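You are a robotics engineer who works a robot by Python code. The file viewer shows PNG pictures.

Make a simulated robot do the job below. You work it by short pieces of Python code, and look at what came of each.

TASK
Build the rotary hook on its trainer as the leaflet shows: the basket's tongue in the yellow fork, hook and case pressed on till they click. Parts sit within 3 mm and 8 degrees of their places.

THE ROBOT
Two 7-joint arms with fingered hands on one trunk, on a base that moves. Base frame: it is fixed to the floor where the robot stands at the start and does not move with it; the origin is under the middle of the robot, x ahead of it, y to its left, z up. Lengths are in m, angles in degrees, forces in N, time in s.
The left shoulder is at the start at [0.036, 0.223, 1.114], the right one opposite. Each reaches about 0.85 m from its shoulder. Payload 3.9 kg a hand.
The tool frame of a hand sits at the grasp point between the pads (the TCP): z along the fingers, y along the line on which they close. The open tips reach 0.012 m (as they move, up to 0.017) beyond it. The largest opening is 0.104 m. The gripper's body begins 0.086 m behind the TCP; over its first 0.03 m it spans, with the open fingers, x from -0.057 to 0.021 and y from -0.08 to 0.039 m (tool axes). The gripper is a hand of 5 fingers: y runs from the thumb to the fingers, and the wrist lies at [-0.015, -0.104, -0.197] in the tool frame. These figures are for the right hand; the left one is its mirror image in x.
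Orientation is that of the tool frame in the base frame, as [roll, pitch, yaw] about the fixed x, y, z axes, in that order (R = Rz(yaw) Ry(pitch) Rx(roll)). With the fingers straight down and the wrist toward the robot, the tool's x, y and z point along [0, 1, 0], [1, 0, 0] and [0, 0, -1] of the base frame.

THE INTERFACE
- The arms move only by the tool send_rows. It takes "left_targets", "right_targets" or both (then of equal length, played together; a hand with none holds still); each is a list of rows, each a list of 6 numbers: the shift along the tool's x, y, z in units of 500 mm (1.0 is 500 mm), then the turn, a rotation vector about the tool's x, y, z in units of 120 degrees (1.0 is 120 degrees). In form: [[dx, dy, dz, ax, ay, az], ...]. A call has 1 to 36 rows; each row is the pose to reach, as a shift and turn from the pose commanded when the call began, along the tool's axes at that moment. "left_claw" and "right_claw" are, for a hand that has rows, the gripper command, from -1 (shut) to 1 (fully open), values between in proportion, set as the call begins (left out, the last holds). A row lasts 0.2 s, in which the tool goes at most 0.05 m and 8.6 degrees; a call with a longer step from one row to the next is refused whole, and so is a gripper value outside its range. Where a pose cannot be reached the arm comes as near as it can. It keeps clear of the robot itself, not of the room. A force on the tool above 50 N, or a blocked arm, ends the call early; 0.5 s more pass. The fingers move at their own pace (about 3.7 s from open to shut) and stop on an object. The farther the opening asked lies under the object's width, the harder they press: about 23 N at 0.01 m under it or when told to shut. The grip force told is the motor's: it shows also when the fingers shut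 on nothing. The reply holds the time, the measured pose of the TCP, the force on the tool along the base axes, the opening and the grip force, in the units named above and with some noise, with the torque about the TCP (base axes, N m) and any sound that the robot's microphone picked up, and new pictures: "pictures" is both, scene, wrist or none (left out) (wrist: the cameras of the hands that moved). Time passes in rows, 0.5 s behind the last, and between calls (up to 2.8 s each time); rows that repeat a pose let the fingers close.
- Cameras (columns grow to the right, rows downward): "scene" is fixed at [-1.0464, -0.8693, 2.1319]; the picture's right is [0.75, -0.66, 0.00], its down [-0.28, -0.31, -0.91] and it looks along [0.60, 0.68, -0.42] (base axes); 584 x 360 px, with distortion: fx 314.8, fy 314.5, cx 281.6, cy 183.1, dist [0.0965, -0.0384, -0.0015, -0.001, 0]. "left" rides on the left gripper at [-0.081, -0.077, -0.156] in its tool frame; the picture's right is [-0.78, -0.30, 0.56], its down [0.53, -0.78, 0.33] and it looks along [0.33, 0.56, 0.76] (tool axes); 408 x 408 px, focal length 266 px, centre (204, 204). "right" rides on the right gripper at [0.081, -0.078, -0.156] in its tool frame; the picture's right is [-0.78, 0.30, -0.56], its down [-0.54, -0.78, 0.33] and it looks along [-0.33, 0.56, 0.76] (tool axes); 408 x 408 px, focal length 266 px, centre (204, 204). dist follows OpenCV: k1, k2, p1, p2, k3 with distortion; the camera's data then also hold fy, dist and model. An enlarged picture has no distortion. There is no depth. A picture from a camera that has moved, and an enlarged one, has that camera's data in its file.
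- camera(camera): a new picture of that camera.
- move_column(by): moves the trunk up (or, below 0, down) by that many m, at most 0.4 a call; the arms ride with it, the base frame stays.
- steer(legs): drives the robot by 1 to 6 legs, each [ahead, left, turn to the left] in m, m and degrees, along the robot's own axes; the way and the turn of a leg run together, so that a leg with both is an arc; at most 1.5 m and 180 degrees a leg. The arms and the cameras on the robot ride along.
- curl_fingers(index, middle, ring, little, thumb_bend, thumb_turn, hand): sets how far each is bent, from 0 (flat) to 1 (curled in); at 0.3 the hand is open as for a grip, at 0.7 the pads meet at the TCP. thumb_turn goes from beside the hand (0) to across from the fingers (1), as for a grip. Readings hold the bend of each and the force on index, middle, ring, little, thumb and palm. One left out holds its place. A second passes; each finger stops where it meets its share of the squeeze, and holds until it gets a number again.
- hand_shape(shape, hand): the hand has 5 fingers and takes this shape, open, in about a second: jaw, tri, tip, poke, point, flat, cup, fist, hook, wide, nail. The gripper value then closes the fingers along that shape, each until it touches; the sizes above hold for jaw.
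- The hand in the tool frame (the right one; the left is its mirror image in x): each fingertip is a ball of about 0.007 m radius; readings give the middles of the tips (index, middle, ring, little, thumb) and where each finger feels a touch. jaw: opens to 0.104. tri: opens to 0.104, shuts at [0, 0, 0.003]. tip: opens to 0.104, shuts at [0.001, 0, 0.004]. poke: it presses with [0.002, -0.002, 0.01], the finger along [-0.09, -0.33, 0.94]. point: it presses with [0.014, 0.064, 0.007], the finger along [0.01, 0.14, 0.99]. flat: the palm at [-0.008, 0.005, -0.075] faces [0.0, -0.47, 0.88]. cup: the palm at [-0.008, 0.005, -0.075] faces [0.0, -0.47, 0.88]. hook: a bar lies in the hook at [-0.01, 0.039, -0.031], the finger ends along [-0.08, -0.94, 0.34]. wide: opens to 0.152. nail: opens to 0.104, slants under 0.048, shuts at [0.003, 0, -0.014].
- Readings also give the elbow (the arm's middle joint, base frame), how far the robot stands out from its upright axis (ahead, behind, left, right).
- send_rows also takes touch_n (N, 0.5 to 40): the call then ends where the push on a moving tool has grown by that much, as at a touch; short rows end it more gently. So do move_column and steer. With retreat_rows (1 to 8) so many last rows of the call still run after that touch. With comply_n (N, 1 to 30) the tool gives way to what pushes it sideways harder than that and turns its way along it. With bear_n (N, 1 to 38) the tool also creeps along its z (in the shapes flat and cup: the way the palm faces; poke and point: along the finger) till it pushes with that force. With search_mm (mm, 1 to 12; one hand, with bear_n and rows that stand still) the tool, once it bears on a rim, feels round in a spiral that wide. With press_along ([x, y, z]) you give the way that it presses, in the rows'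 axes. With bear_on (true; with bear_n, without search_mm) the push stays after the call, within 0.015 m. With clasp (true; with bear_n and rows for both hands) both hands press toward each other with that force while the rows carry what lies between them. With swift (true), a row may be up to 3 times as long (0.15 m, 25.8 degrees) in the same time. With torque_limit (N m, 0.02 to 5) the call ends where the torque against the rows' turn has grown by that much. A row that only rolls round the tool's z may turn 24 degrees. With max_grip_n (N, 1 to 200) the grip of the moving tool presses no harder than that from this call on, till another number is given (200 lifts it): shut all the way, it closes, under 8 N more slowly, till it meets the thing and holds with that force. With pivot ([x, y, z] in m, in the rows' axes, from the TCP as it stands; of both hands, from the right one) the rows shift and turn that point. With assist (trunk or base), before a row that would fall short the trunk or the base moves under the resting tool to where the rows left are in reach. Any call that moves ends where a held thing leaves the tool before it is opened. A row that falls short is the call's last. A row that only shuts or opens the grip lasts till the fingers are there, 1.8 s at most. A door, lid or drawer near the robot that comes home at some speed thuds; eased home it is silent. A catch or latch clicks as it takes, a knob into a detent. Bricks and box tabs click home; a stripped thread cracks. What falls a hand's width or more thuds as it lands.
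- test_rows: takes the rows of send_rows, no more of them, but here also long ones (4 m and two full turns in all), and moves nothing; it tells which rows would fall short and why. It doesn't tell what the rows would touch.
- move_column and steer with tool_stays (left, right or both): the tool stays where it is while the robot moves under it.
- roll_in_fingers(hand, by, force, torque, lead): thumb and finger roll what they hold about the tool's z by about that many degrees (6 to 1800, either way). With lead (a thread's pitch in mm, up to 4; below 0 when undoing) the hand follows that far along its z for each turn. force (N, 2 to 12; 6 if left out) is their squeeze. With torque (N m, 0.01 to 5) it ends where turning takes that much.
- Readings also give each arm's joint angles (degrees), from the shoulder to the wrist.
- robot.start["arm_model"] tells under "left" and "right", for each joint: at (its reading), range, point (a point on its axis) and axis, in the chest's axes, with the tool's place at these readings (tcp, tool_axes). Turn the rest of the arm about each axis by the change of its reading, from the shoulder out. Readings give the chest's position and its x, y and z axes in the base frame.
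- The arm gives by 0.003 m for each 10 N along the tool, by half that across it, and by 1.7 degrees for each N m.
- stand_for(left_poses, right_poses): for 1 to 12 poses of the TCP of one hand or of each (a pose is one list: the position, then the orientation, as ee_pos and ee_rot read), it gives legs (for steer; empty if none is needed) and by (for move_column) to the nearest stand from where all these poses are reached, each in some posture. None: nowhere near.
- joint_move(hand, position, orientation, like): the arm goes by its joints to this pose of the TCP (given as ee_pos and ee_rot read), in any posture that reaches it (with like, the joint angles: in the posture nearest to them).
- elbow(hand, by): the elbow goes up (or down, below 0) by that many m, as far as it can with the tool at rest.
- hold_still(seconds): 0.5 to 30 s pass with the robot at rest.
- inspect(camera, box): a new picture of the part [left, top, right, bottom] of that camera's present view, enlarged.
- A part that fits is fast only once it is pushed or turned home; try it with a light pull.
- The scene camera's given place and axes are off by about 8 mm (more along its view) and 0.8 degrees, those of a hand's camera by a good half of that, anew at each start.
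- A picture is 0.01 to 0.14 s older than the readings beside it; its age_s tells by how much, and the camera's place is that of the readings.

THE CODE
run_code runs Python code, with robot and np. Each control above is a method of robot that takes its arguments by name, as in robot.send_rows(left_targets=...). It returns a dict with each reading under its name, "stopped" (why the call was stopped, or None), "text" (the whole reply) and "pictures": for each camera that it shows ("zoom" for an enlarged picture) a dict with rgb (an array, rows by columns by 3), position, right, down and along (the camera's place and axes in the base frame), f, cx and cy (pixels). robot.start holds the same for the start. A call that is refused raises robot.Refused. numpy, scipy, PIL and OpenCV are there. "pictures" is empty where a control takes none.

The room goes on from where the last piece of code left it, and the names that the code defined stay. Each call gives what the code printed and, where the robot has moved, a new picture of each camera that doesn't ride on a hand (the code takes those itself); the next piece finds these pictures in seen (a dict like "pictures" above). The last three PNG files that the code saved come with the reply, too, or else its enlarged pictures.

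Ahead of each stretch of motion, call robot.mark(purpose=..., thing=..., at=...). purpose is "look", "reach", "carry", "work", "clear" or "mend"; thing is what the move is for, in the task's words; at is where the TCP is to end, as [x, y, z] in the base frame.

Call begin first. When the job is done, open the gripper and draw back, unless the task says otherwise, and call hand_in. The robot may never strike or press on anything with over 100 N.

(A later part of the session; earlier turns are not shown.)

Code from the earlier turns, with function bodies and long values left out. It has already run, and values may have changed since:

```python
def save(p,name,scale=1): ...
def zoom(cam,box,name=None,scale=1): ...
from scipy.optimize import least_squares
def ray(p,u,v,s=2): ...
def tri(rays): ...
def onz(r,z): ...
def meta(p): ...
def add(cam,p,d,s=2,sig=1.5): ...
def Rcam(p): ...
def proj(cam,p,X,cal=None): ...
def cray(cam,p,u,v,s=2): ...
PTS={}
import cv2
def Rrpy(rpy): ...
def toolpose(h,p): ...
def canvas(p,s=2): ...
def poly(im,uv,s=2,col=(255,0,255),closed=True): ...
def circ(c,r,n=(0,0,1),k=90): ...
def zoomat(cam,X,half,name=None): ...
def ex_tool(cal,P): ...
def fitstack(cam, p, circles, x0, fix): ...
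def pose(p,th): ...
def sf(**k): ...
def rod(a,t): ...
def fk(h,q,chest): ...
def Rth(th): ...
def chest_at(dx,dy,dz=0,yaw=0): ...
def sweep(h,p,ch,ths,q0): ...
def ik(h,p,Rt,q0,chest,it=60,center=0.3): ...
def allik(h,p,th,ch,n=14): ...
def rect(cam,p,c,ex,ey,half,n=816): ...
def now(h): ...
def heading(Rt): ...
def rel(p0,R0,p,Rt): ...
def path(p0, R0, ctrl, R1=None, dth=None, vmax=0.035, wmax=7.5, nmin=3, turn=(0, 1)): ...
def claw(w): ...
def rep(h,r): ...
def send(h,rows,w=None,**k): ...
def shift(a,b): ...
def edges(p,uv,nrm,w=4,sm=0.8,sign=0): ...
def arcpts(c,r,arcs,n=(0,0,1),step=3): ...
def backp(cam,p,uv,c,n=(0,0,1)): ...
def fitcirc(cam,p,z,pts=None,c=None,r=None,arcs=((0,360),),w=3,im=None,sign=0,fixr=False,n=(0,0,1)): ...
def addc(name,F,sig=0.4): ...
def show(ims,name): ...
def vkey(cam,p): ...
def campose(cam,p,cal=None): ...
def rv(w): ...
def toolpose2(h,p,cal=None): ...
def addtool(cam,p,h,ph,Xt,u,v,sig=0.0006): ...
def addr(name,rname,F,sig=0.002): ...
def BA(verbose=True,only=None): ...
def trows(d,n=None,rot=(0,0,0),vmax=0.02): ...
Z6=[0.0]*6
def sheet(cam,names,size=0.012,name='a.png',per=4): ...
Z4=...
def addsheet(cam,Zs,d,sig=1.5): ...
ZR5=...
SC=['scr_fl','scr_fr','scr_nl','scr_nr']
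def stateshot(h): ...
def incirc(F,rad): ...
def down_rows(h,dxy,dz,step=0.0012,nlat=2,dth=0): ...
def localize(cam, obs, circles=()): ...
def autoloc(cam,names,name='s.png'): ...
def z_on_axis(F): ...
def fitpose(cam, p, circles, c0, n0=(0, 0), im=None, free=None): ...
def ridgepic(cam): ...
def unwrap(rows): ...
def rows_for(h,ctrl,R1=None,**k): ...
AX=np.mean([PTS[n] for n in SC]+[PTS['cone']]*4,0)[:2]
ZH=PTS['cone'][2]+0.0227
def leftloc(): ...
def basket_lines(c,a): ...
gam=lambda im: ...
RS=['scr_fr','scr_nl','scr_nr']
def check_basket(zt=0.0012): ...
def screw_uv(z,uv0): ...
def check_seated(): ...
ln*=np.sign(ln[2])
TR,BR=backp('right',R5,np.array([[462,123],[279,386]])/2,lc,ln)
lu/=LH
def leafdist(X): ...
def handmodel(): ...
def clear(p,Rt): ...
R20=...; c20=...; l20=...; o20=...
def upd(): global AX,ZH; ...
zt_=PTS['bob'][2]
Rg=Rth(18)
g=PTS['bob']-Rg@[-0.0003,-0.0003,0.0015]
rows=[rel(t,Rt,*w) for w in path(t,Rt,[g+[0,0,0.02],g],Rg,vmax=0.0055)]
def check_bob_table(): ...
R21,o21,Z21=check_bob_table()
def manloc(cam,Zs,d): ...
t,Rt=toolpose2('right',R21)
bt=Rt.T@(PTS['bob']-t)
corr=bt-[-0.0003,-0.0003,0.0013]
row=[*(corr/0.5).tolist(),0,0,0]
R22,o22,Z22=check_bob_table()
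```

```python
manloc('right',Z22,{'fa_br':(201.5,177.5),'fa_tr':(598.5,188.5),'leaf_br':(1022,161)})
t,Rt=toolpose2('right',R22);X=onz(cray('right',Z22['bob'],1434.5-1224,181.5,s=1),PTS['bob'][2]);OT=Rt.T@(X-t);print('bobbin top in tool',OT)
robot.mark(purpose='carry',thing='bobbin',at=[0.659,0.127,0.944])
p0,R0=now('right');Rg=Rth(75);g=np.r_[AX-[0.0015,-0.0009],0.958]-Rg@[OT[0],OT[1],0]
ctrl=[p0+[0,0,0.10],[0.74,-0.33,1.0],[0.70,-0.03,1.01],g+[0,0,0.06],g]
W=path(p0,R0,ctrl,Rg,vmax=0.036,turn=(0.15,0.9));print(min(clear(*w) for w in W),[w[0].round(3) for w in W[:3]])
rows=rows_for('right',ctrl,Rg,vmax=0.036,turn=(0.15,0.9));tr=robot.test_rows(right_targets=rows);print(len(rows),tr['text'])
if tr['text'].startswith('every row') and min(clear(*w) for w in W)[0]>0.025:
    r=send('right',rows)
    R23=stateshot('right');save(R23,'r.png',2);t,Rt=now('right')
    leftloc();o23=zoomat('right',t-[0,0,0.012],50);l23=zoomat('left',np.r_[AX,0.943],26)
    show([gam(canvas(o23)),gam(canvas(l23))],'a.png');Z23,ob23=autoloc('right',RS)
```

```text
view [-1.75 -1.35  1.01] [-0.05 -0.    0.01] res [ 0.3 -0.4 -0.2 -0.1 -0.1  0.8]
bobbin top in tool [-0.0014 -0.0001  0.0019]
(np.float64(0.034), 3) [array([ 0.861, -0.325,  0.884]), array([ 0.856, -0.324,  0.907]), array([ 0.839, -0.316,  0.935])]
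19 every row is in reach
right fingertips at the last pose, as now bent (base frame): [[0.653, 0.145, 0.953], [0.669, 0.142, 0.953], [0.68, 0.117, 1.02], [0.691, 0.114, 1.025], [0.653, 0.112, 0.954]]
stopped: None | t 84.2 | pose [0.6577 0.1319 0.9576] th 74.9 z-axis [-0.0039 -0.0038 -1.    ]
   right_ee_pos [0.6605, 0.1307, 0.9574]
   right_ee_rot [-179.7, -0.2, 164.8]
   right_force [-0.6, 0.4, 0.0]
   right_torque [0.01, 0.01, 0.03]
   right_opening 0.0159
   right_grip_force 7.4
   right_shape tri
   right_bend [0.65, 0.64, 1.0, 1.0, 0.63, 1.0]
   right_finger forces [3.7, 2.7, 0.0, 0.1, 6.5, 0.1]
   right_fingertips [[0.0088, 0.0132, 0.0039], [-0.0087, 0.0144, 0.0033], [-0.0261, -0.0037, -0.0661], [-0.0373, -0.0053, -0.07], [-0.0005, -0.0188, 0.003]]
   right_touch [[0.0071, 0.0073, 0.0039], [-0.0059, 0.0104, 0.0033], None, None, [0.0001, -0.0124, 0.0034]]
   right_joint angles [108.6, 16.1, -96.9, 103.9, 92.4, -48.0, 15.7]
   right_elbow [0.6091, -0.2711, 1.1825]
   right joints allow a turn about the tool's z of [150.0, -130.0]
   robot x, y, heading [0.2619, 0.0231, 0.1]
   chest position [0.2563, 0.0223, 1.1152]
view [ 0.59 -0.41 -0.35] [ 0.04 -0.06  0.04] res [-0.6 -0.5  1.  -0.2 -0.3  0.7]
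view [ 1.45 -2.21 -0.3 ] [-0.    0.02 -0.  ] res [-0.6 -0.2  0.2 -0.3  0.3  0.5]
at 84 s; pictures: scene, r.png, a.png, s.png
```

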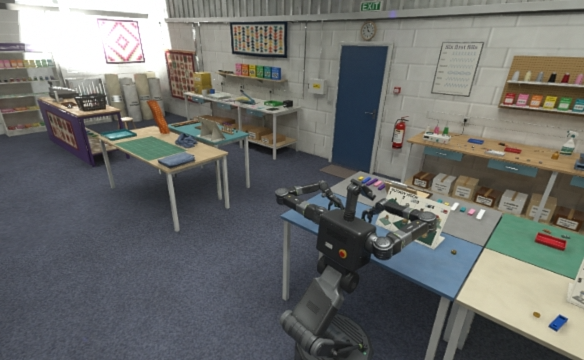

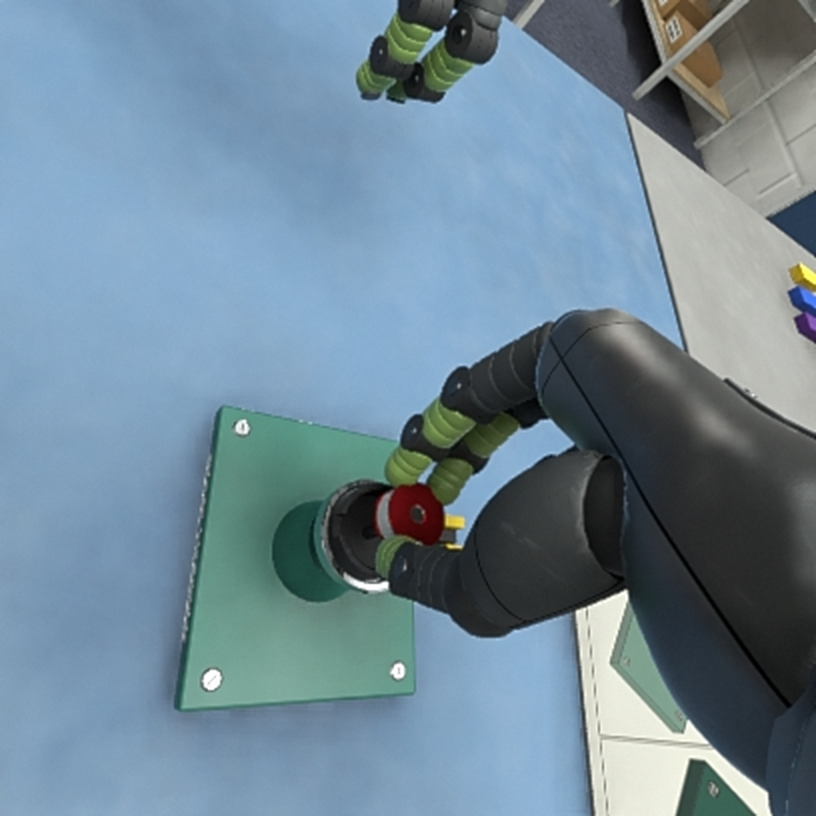

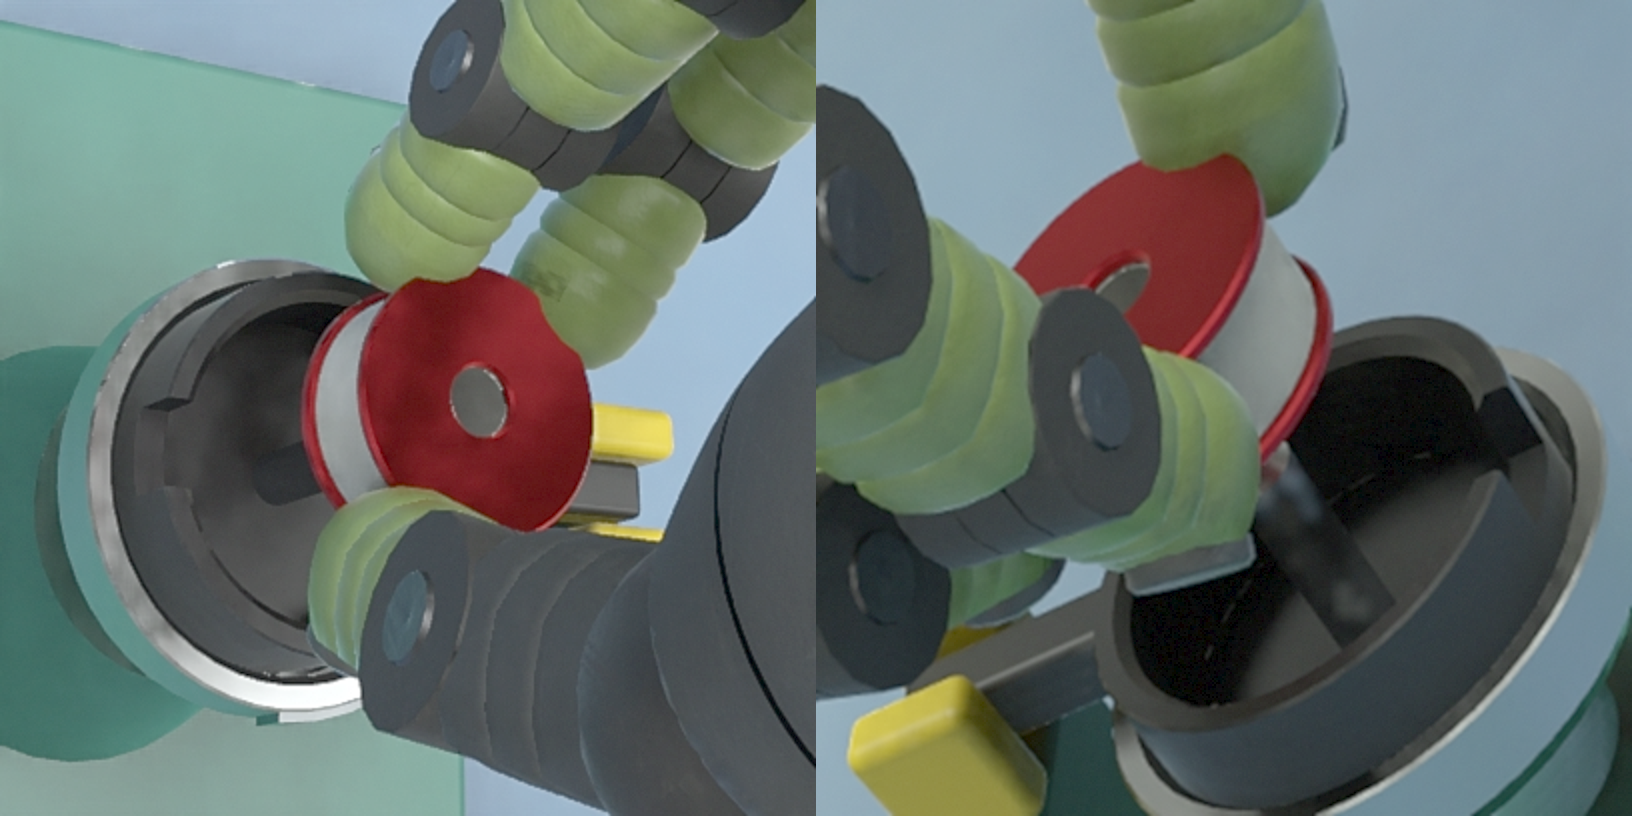

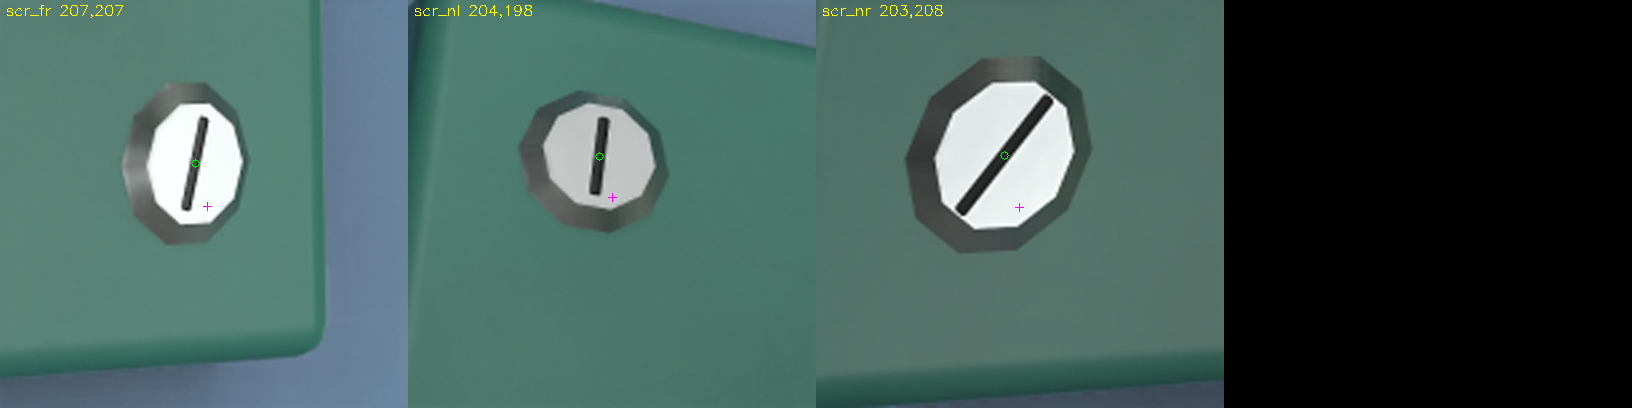

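```python
def mvfit(items,c0,n0=(0,0),ims=None,free=None,tiltsig=5.0):
    # items: (cam,pic,depth,radius,uv array in native px)
    free=free or {}
    def un(x):
        n=np.array([x[3],x[4],1]);return x[:3],n/np.linalg.norm(n),dict(zip(free,x[5:]))
    def res(x):
        c,n,f=un(x);r=[]
        for cam,p,d,rad,uv in items:
            d=f.get(d,d);rad=f.get(rad,rad);cc=c-n*d;X=backp(cam,p,uv,cc,n)-cc;Y=cc+X/np.linalg.norm(X,axis=1)[:,None]*rad
            P0=proj(cam,p,Y);T_=proj(cam,p,Y+np.cross(n,X)*0.01)-P0;T_/=np.linalg.norm(T_,axis=1)[:,None]
            e=((uv-P0)*np.c_[-T_[:,1],T_[:,0]]).sum(1)/p['f']*((cc-p['position'])@p['along'])*1000
            r+=list(e*min(1,np.sqrt(8/len(uv))))
        return np.r_[r,np.degrees(x[3:5])/tiltsig*0.1]
    s=least_squares(res,np.r_[c0,n0,list(free.values())],x_scale=[.001]*3+[.02]*2+[.001]*len(free),loss='soft_l1',f_scale=0.1);c,n,f=un(s.x)
    print('top',c,'n',n,'tilt %.1f'%np.degrees(np.arccos(n[2])),{k:round(v*1000,2) for k,v in f.items()},'rms %.3f'%np.sqrt((s.fun**2).mean()))
    if ims:
        for cam,p,d,rad,uv in items:
            poly(ims[cam],proj(cam,p,circ(c-n*f.get(d,d),f.get(rad,rad),n)))
            for u,v in uv: cv2.circle(ims[cam],(int(u*2),int(v*2)),2,(0,255,0),-1)
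    return c,n
def P2(pts,dx=0): return (np.array(pts,float)-[dx,0])/2
def autoitems(specs,c,n,w):
    out=[]
    for cam,p,d,rad,arcs,*rest in specs:
        cc=c-np.array(n)*d;A,B_=arcpts(cc,rad,arcs,n,step=5);uv=proj(cam,p,A);tg=proj(cam,p,B_)-uv;nr=np.c_[-tg[:,1],tg[:,0]];nr/=np.linalg.norm(nr,axis=1)[:,None]
        nr*=np.sign(((uv-proj(cam,p,cc))*nr).sum(1))[:,None]
        if rest:
            f=rest[0](p['rgb'].astype(float));e,g=edges({'rgb':np.stack([f]*3,-1)},uv,nr,w,sign=-1)
        else: e,g=edges(p,uv,nr,w)
        out.append((cam,p,d,rad,e[g>0.3*np.median(g)]))
    return out
red=lambda a:255*np.clip((a[...,0]-a[...,1])/(a[...,0]+a[...,1]+10),0,0.35)
R23=stateshot('right');Z23,ob23=autoloc('right',RS);leftloc();t,Rt=toolpose2('right',R23)
def check_bob(arcsR=((105,215),),w0=5):
    R_=stateshot('right');t,Rt=toolpose2('right',R_)
    o=zoomat('right',t-[0,0,0.012],45);l=zoomat('left',np.r_[AX,t[2]-0.013],26);ims={'right':gam(canvas(o)),'left':gam(canvas(l))}
    c=t+Rt@OT;n=-Rt[:,2]
    sp=[('right',o,.0002,.0125,((-70,15),),red),('right',o,.0011,.0125,((135,240),),red),('right',o,.0105,.0125,((140,255),),red),
        ('left',l,.0002,.0125,((275,330),),red),('left',l,.0011,.0125,((135,205),),red),('left',l,.0105,.0125,((140,215),),red)]
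    for w in(w0,2): c,n=mvfit(autoitems(sp,c,n,w),c,n[:2]/n[2],ims if w==2 else None)
    sb=[('left',l,0,.0187,((205,260),(20,60))),('left',l,.0011,.0159,((205,255),)),('right',o,0,.0187,((110,165),(205,260)))]
    cb=np.r_[AX,ZH+.0079];cb,nb=mvfit(autoitems(sb,cb,[0,0,1],3),cb,ims=ims,tiltsig=0.1)
    bot=c-n*.0105;print('in tool',Rt.T@(c-t),'bottom',bot,'basket',cb,'AX',AX,'offset',cb[:2]-bot[:2],'over pin',bot[2]-cb[2]-.0063)
    show([ims['right'],ims['left']],'a.png');return bot,n,cb
bot,n,cb=check_bob()
Xp=onz(cray('left',l20,400,288),cb[2]+.0063);print('pin earlier',Xp)
```

```text
view [ 1.45 -2.21 -0.31] [-0.    0.02 -0.  ] res [-0.6 -0.2  0.2 -0.3  0.3  0.5]
view [ 0.59 -0.41 -0.35] [ 0.04 -0.06  0.04] res [-0.6 -0.5  1.  -0.2 -0.3  0.7]
top [0.66   0.1285 0.9558] n [0.0215 0.0199 0.9996] tilt 1.7 {} rms 0.191
top [0.6599 0.1284 0.9559] n [0.0192 0.0233 0.9995] tilt 1.7 {} rms 0.131
top [0.6594 0.1275 0.9312] n [-0.0004  0.0003  1.    ] tilt 0.0 {} rms 0.076
in tool [-0.0012 -0.001   0.0014] bottom [0.6597 0.1282 0.9454] basket [0.6594 0.1275 0.9312] AX [0.6593 0.127 ] offset [-0.0004 -0.0007] over pin 0.007945351356573455
pin earlier [0.6599 0.127  0.9375]
at 84 s; pictures: s.png, a.png
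```

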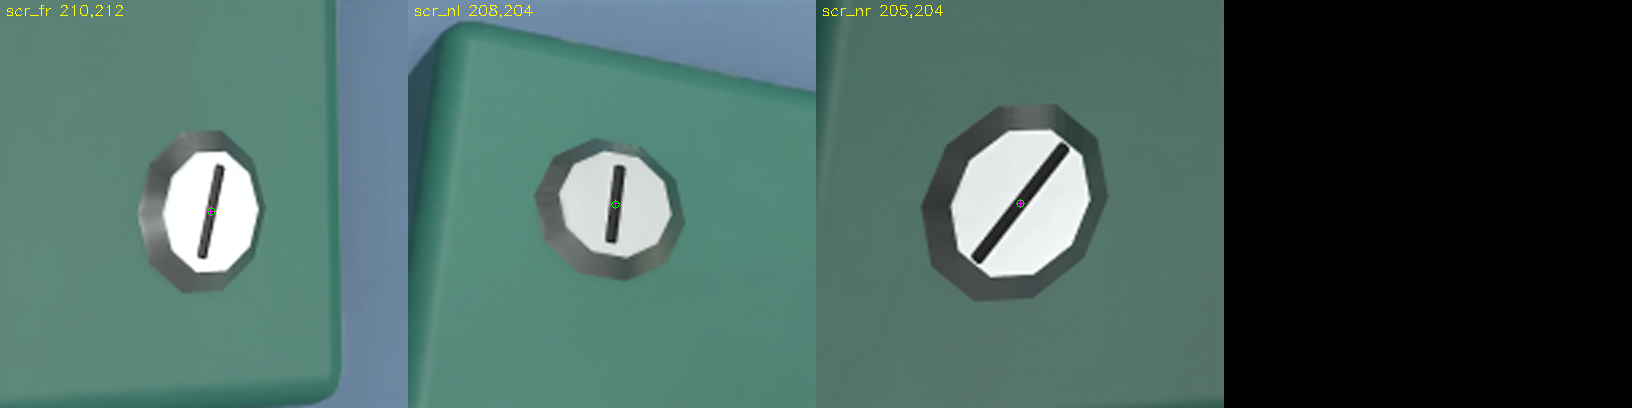

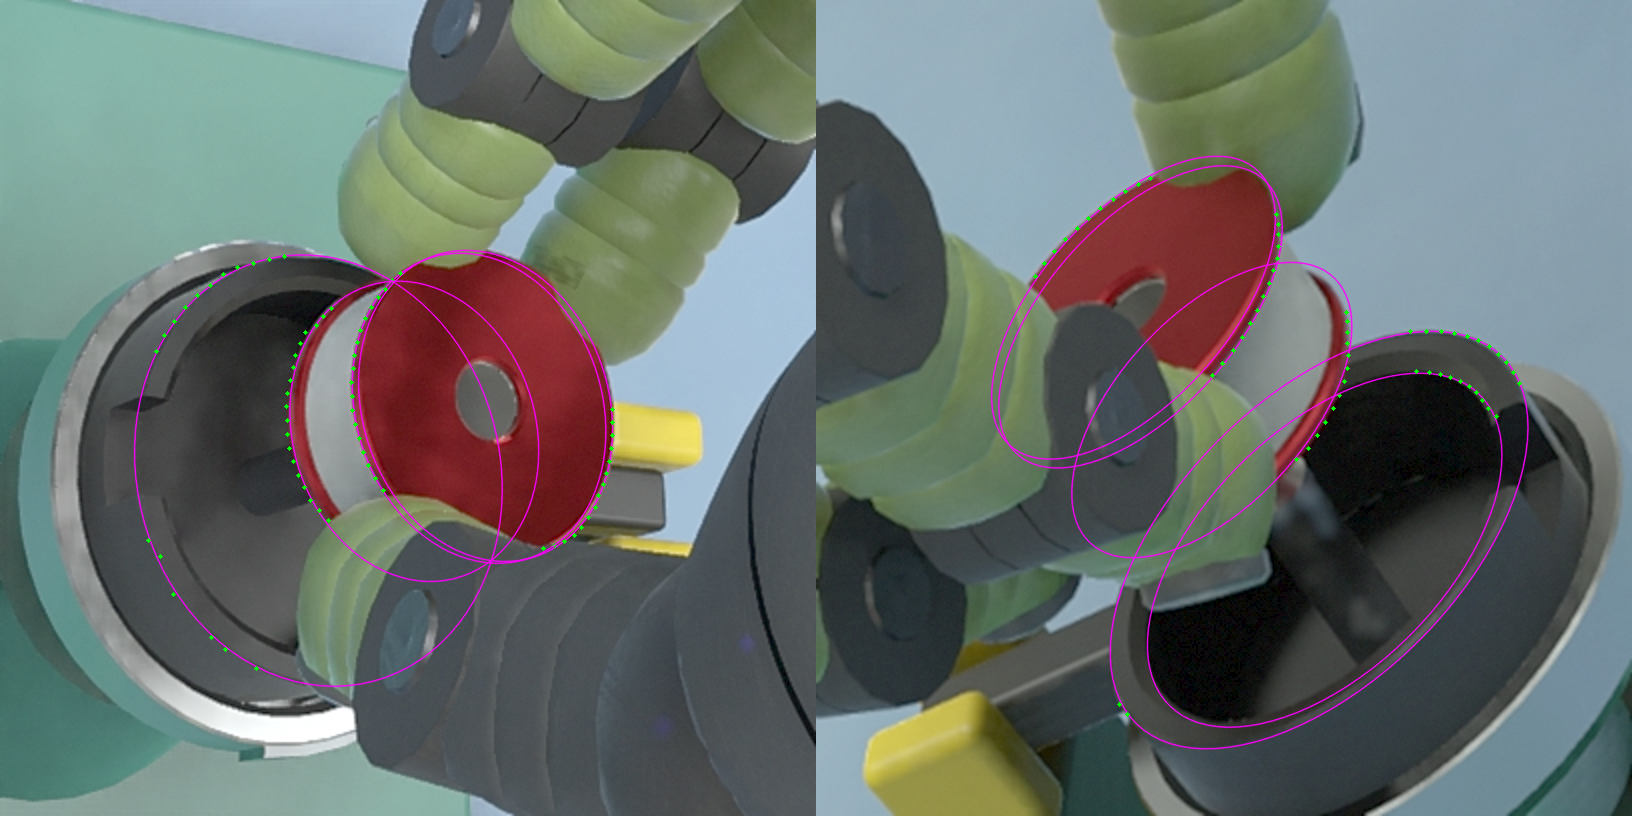

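```python
OT=np.array([-0.0012,-0.001,0.0014])
r=send('right',down_rows('right',cb[:2]-bot[:2],0.0135,step=0.0015,nlat=2),touch_n=2.5)
R24=stateshot('right');Z24,ob24=autoloc('right',RS);leftloc()
bot,n,cb=check_bob()
```

```text
stopped: None | t 86.5 | pose [0.6559 0.1296 0.9436] th 74.8 z-axis [-0.0022  0.0005 -1.    ]
   right_ee_pos [0.6574, 0.1299, 0.9442]
   right_ee_rot [-179.8, -0.1, 164.8]
   right_force [0.6, 0.4, -0.3]
   right_torque [0.0, 0.04, -0.01]
   right_opening 0.0159
   right_grip_force 6.8
   right_shape tri
   right_bend [0.65, 0.64, 1.0, 1.0, 0.63, 1.0]
   right_finger forces [3.8, 2.7, 0.1, 0.0, 6.4, 0.1]
   right_fingertips [[0.0088, 0.0132, 0.0039], [-0.0087, 0.0144, 0.0033], [-0.0261, -0.0037, -0.0661], [-0.0373, -0.0053, -0.07], [-0.0005, -0.0188, 0.003]]
   right_touch [[0.0068, 0.0085, 0.0039], [-0.0061, 0.0098, 0.004], None, None, [-0.0001, -0.013, 0.0031]]
   right_joint angles [107.3, 16.4, -98.0, 104.9, 90.1, -46.9, 16.8]
   right_elbow [0.6091, -0.2776, 1.1768]
   right joints allow a turn about the tool's z of [160.0, -140.0]
   robot x, y, heading [0.2619, 0.0231, 0.1]
   chest position [0.2562, 0.0224, 1.1151]
view [ 1.71 -1.37  0.43] [-0.03 -0.02  0.11] res [-0.  -0.3 -0.1 -0.   0.2  0.4]
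view [ 0.66 -0.42 -0.3 ] [ 0.05 -0.04  0.04] res [-0.4 -0.2  0.5 -0.4 -0.1  0.7]
top [0.6584 0.1272 0.9427] n [0.0125 0.0181 0.9998] tilt 1.3 {} rms 0.134
top [0.6585 0.1271 0.9427] n [0.0113 0.0168 0.9998] tilt 1.2 {} rms 0.115
top [0.6591 0.1274 0.9311] n [-0.0004  0.0001  1.    ] tilt 0.0 {} rms 0.150
in tool [-0.0012 -0.0009  0.0014] bottom [0.6583 0.127  0.9322] basket [0.6591 0.1274 0.9311] AX [0.6593 0.127 ] offset [0.0008 0.0004] over pin -0.00519925735089935
at 87 s; pictures: scene, s.png, a.png
```

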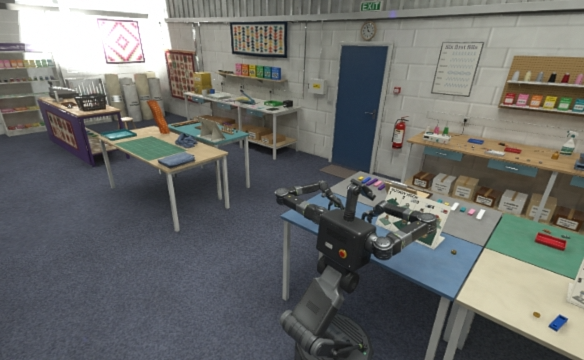

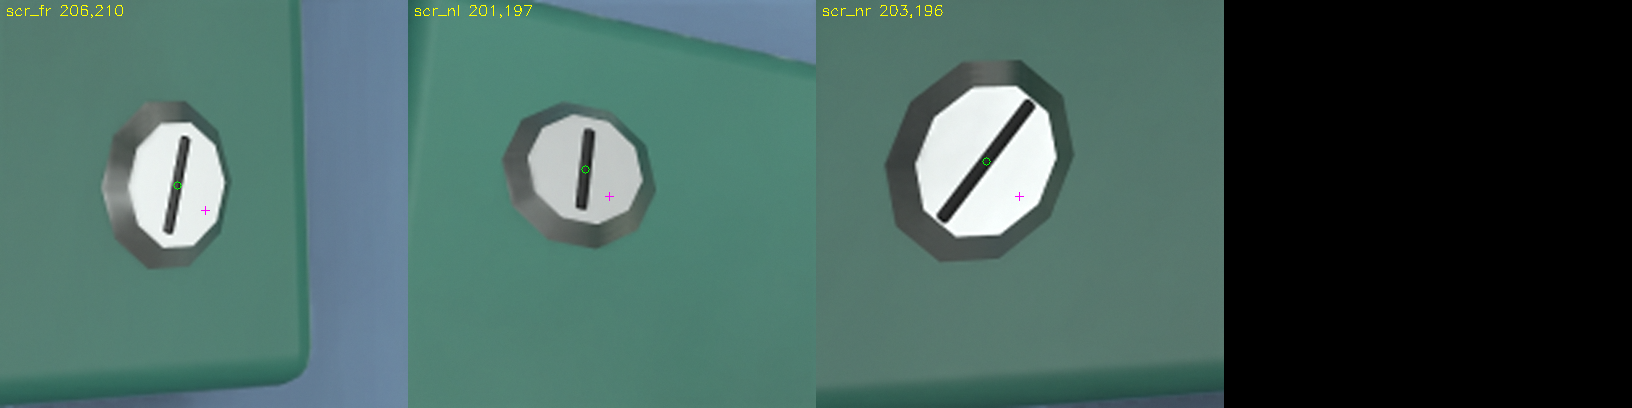

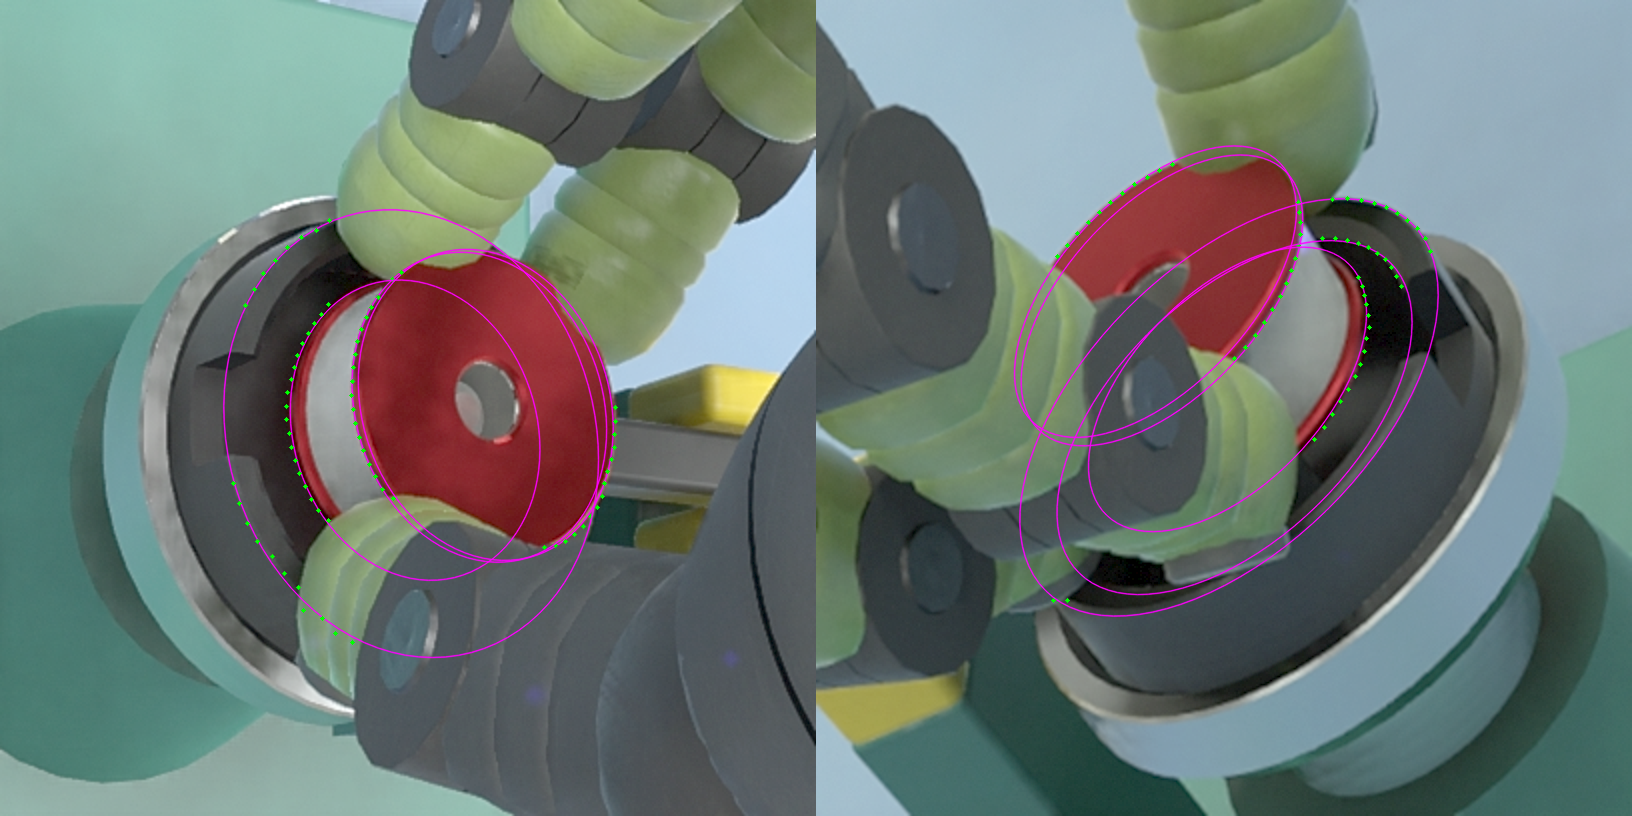

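```python
robot.mark(purpose='clear',thing='bobbin',at=[0.658,0.128,0.948])
r=send('right',[Z6]*3+[[0,0,-0.001/0.5,0,0,0],[0,0,-0.004/0.5,0,0,0]],w=0.034)
R25=stateshot('right');Z25,ob25=autoloc('right',RS);leftloc()
o=zoomat('right',np.r_[AX,0.928],45);l=zoomat('left',np.r_[AX,0.928],26)
show([gam(canvas(o)),gam(canvas(l))],'a.png')
```

```text
stopped: None | t 88.9 | pose [0.656  0.1299 0.9484] th 74.8 z-axis [-0.0032 -0.0003 -1.    ]
   right_ee_pos [0.6573, 0.1298, 0.9473]
   right_ee_rot [-179.8, -0.1, 164.8]
   right_force [0.1, -0.5, 0.3]
   right_torque [0.0, -0.03, 0.01]
   right_opening 0.0312
   right_grip_force 0.0
   right_shape tri
   right_bend [0.56, 0.57, 0.95, 0.96, 0.59, 1.0]
   right_finger forces [0.1, 0.0, 0.0, 0.0, 0.1, 0.0]
   right_fingertips [[0.0082, 0.0236, 0.0038], [-0.0085, 0.0246, 0.0045], [-0.0241, -0.0062, -0.0549], [-0.0363, -0.0103, -0.0625], [-0.0004, -0.0251, 0.003]]
   right_joint angles [107.6, 16.5, -97.5, 104.7, 90.8, -47.4, 16.4]
   right_elbow [0.6083, -0.2775, 1.177]
   right joints allow a turn about the tool's z of [160.0, -140.0]
   robot x, y, heading [0.2619, 0.0231, 0.1]
   chest position [0.2562, 0.0225, 1.1152]
view [ 1.86 -1.53  0.02] [-0.02 -0.01  0.08] res [-0.1 -0.6  0.1  0.   0.   0.6]
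view [ 0.64 -0.28 -0.4 ] [ 0.04 -0.05  0.03] res [-0.4 -0.4  0.5 -0.1 -0.2  0.5]
at 89 s; pictures: scene, s.png, a.png
```

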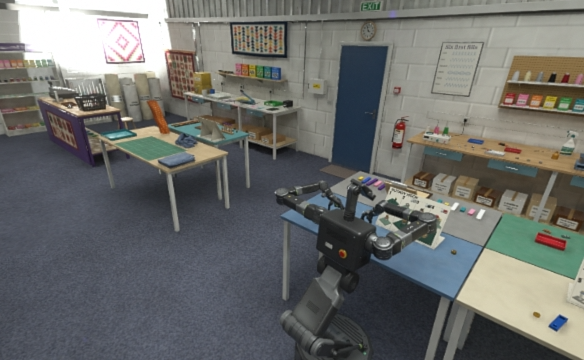

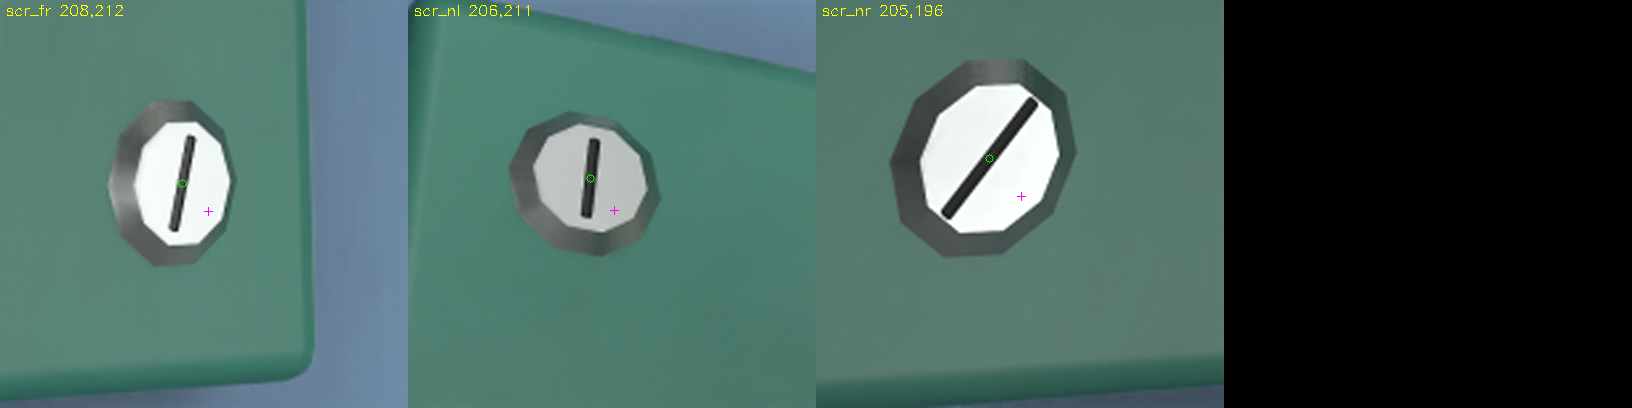

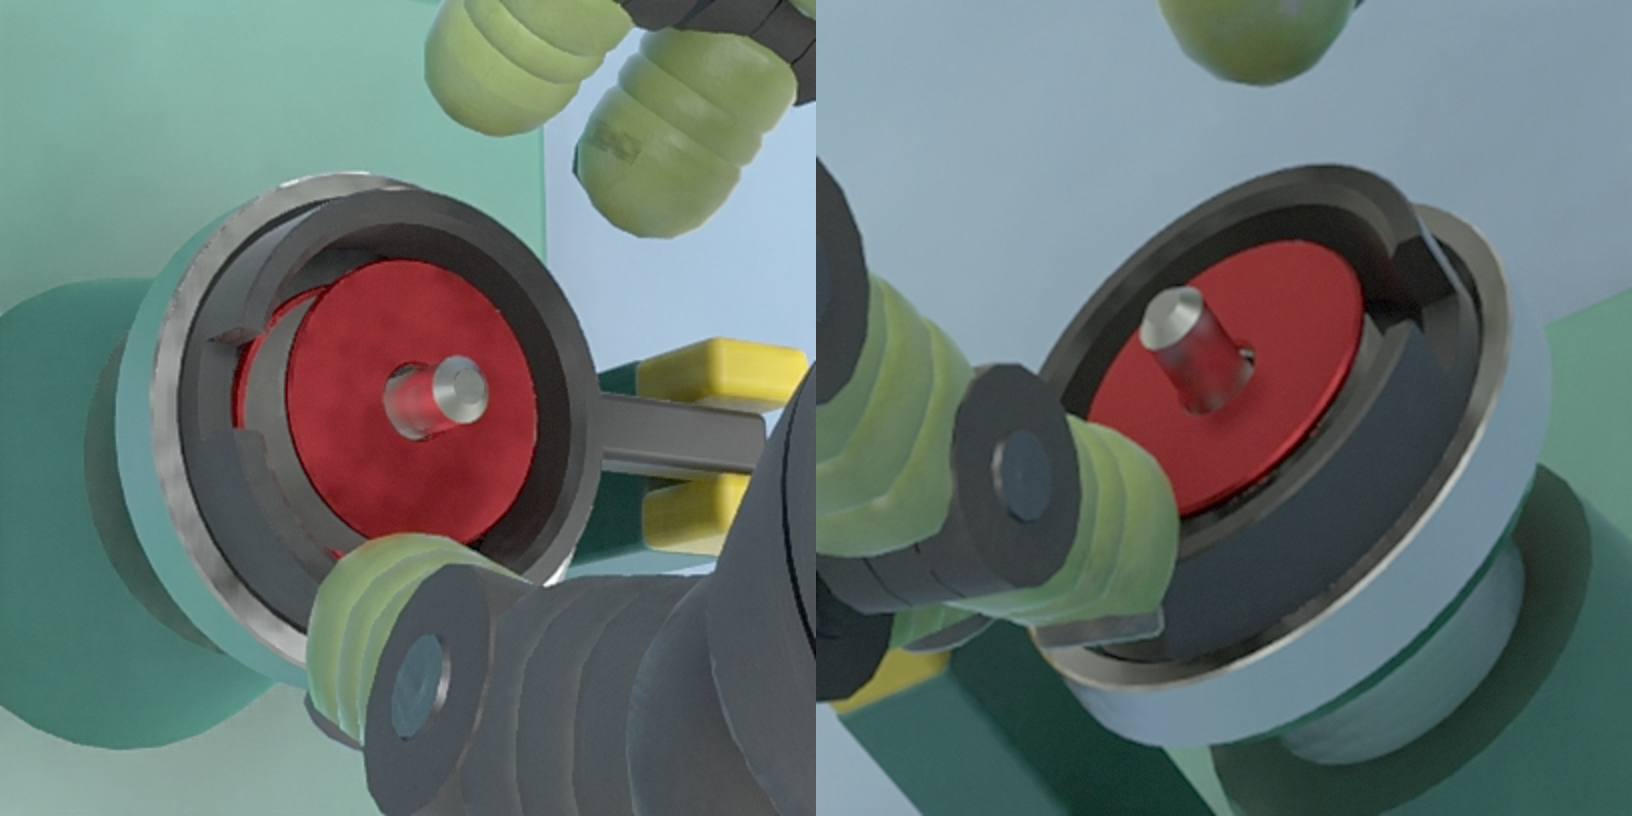

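```python
pin,e=tri([cray('right',o,468,387),cray('left',l,1161-816,314)]);print('pin',pin,e,AX)
cb=pin-[0,0,.0063]
for uv in[(765,416),(762,470),(601,394),(601,455),(250,326),(232,433)]:
    X=onz(cray('right',o,*uv),cb[2]);d=X-cb;print(uv,np.hypot(*d[:2]).round(4),np.degrees(np.arctan2(d[1],d[0])).round(1))
cc,nn=mvfit([('right',o,.0002,.0125,P2([(405,260),(490,305),(538,420),(510,510)])),('left',l,.0002,.0125,P2([(1290,240),(1215,265),(1120,355),(1345,262)],816)),('right',o,.0011,.0125,P2([(285,390),(315,490),(300,320)]))],cb-[0,0,.001]);print('bobbin top under rim',cb[2]-cc[2])
C=PTS['case'].copy()
for a,b in(((113,323),(177,53)),((116,309),(203,64)),((143,352),(157,67))):
    X,e=tri([cray('left',Z4['case'],*a,s=1),cray('right',ZR5['case'],*b,s=1)]);d=X-C;print(np.hypot(*d[:2]).round(4),np.degrees(np.arctan2(d[1],d[0])).round(1),d[2].round(4),e)
for th in(-40,-43,-46,-50): print(th,[clear(C+[0,0,dz],Rth(th)) for dz in(0,.035)])
```

```text
pin [0.6592 0.1273 0.9375] [0.0001, 0.0001] [0.6593 0.127 ]
(765, 416) 0.0373 10.0
(762, 470) 0.0365 2.1
(601, 394) 0.0184 14.0
(601, 455) 0.0183 -3.1
(250, 326) 0.018 172.3
(232, 433) 0.0193 -160.1
top [0.6588 0.1273 0.9302] n [0.0076 0.0317 0.9995] tilt 1.9 {} rms 0.055
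bobbin top under rim 0.0010057375581600247
0.0243 20.2 -0.0054 [0.0001, 0.0001]
0.0248 8.8 -0.0063 [0.0, 0.0]
0.0247 20.1 -0.0112 [0.0001, 0.0001]
-40 [(np.float64(0.027), 0), (np.float64(0.044), 0)]
-43 [(np.float64(0.021), 0), (np.float64(0.039), 0)]
-46 [(np.float64(0.016), 0), (np.float64(0.033), 0)]
-50 [(np.float64(0.009), 0), (np.float64(0.026), 0)]
at 89 s; pictures: none, as the robot has not moved
```

```python
CB=cb.copy()
robot.mark(purpose='reach',thing='case',at=[0.926,-0.352,0.882])
p0,R0=now('right');Rg=Rth(-45);g=C+[0,0,0.033]
ctrl=[p0+[0,0,0.10],p0+[0.03,-0.05,0.07],[0.76,-0.40,0.99],g+[0,0,0.07],g]
W=path(p0,R0,ctrl,Rg,vmax=0.042,turn=(0.1,0.9));print(min(clear(*w) for w in W),[w[0].round(3) for w in W[:3]])
rows=rows_for('right',ctrl,Rg,vmax=0.042,turn=(0.1,0.9));tr=robot.test_rows(right_targets=rows);print(len(rows),tr['text'])
if tr['text'].startswith('every row') and min(clear(*w) for w in W)[0]>0.025:
    r=send('right',rows,w=0.047)
    R26=stateshot('right');c26=zoomat('right',C-[0,0,.008],40);s26=zoomat('scene',C+[0,.04,.09],22)
    show([canvas(c26),canvas(s26)],'a.png');save(R26,'r.png',2)
```

```text
(np.float64(0.034), 0) [array([0.656, 0.129, 0.962]), array([0.659, 0.121, 0.988]), array([0.667, 0.098, 1.003])]
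20 every row is in reach
right fingertips at the last pose, as now bent (base frame): [[0.95, -0.365, 0.909], [0.938, -0.377, 0.909], [0.905, -0.366, 0.968], [0.895, -0.372, 0.975], [0.909, -0.336, 0.91]]
stopped: None | t 93.4 | pose [ 0.9257 -0.3542  0.9126] th -45.0 z-axis [-0.002  -0.0037 -1.    ]
   right_ee_pos [0.9274, -0.3553, 0.9114]
   right_ee_rot [179.9, 0.2, 44.9]
   right_force [0.1, 0.2, -0.8]
   right_torque [-0.01, 0.03, -0.05]
   right_opening 0.0436
   right_grip_force 0.1
   right_shape tri
   right_bend [0.52, 0.52, 0.95, 0.96, 0.53, 1.0]
   right_finger forces [0.1, 0.0, 0.0, 0.0, 0.1, 0.0]
   right_fingertips [[0.007, 0.0298, 0.0038], [-0.0092, 0.031, 0.0047], [-0.0241, -0.0062, -0.0549], [-0.0363, -0.0103, -0.0625], [-0.0004, -0.032, 0.0029]]
   right_joint angles [106.7, 38.3, -112.7, 64.8, 68.0, -69.1, 78.6]
   right_elbow [0.5586, -0.3925, 1.1592]
   right joints allow a turn about the tool's z of [50.0, -90.0]
   robot x, y, heading [0.2619, 0.0231, 0.1]
   chest position [0.2586, 0.0209, 1.1161]
at 93 s; pictures: scene, a.png, r.png
```

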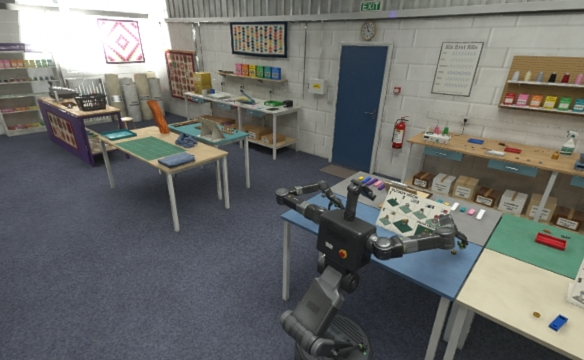

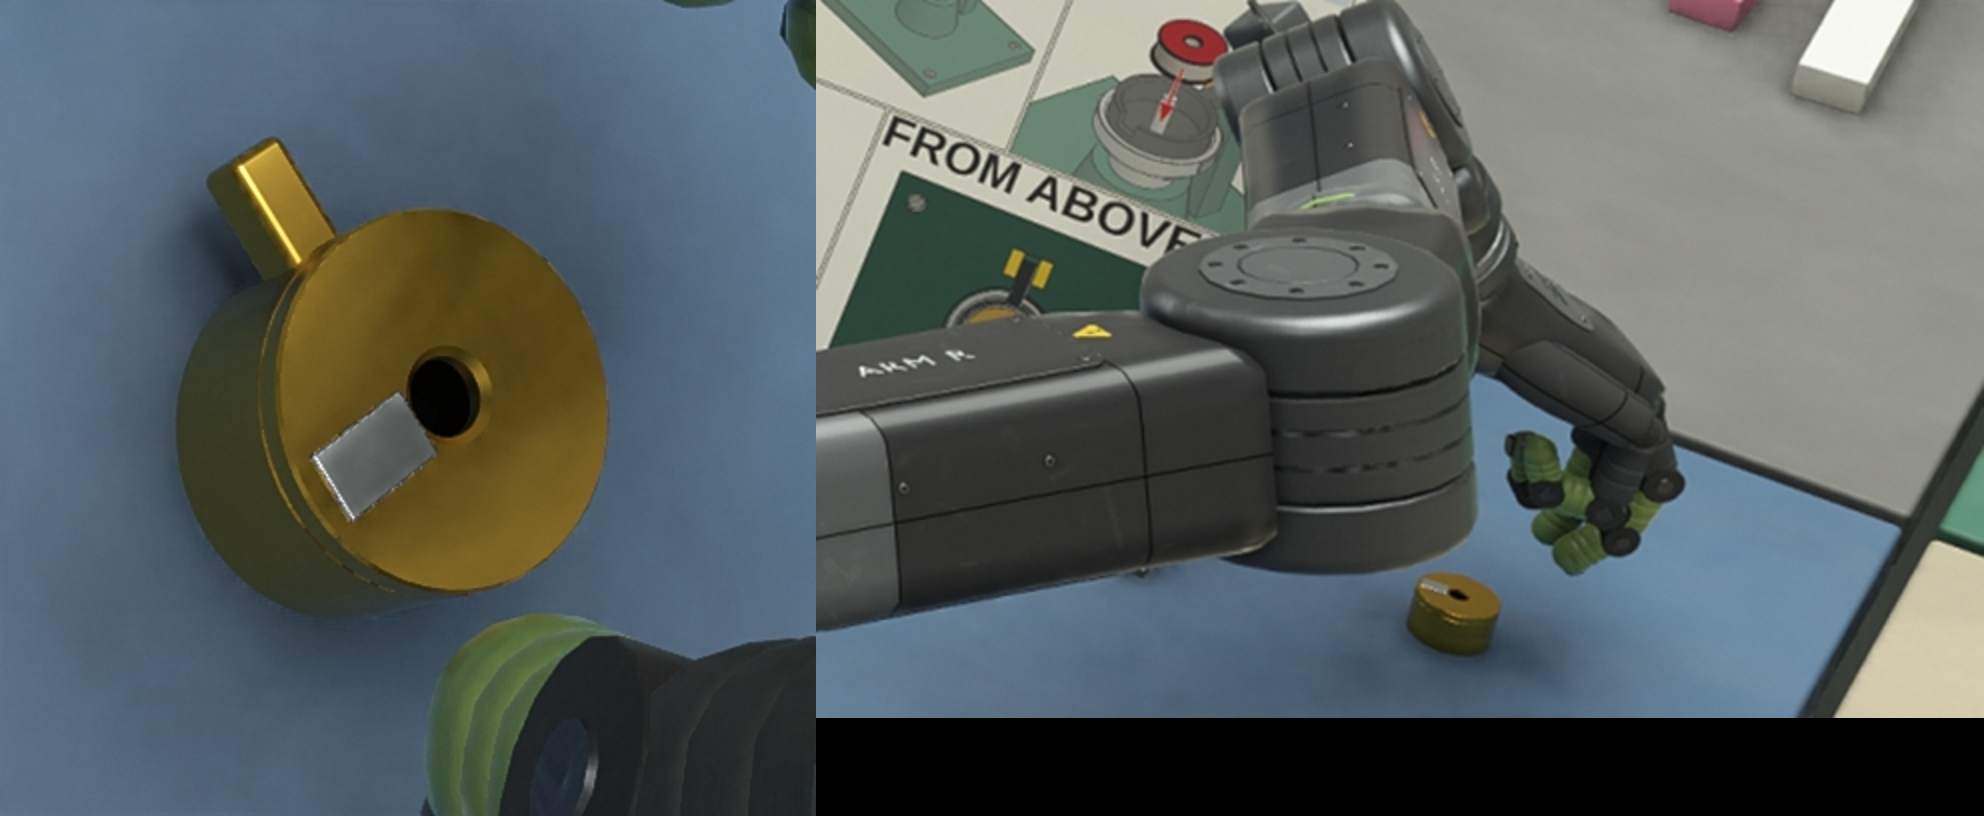

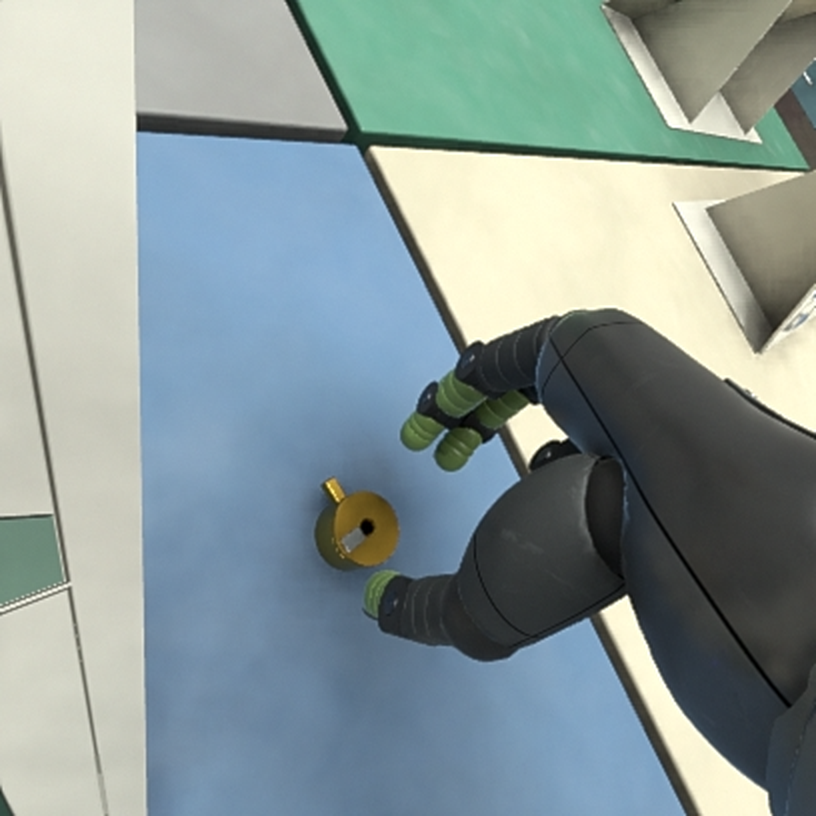

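```python
R26=stateshot('right');print(R26['position'],c26['position'])
localize('right',[(c26,'case',449/2,395/2)])
t,Rt=toolpose2('right',R26);print('case top in tool',Rt.T@(C-t),t)
print('edge',proj('right',R26,np.array([BR+lu*s for s in(0.08,0.12,0.15,0.18,0.195)]))*2)
print('cam to plane',(campose('right',R26)[0]-BR)@ln, 'clear at grasp',clear(C+[0,0,.0012],Rth(-45)))
X,e=tri([cray('right',R26,68,582),cray('right',R20,506,105)]);print('frame junction',X,e,(X-BR)@ln)
ims={'right':canvas(c26)}
top=[(430,208),(520,240),(585,315),(609,415),(590,510),(530,573)];bot=[(176,430),(195,345),(195,515),(255,588),(320,616)]
mvfit([('right',c26,'d1','ro',P2(top)),('right',c26,'d2','ro',P2(bot)),('right',c26,0,.0039,P2([(408,385),(445,346),(491,395),(455,444)]))],C,ims=ims,free={'d1':.0003,'d2':.018,'ro':.0152},tiltsig=.05)
for uv in[(236,168),(276,137),(301,263),(335,236)]:
    X=onz(cray('right',c26,*uv),C[2]-.0057);d=X-C;print(uv,np.hypot(*d[:2]).round(4),np.degrees(np.arctan2(d[1],d[0])).round(1))
tp=np.array(r['right_fingertips']);s=zoomat('scene',C+[0,0,.02],8);i1=canvas(s)
for c in tp[[0,1,4]]@Rt.T+t: poly(i1,proj('scene',s,circ(c,.007,c-campose('scene',s)[0])))
poly(i1,proj('scene',s,circ(C,.015)))
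show([ims['right'],i1],'a.png')
```

```text
[ 0.9286 -0.2415  1.0682] [ 0.9286 -0.2415  1.0682]
view [-0.09 -0.73  0.39] [-0.02  0.   -0.  ] res [ 0. -0.]
case top in tool [ 0.0021 -0.0018  0.0326] [ 0.9256 -0.3549  0.913 ]
edge [[133.9521 729.593 ]
 [127.6763 628.9243]
 [119.8942 504.0935]
 [106.0591 282.1673]
 [ 94.1319  90.8467]]
cam to plane 0.045355097513295035 clear at grasp (np.float64(0.018), 0)
frame junction [ 0.935  -0.2426  0.9859] [0.0003, 0.0003] -0.0006954366725996417
top [ 0.9257 -0.354   0.8779] n [-0.  0.  1.] tilt 0.0 {'d1': np.float64(0.15), 'd2': np.float64(18.65), 'ro': np.float64(15.36)} rms 0.085
(236, 168) 0.0243 20.2
(276, 137) 0.0246 9.3
(301, 263) 0.015 21.8
(335, 236) 0.0152 6.7
at 93 s; pictures: a.png
```

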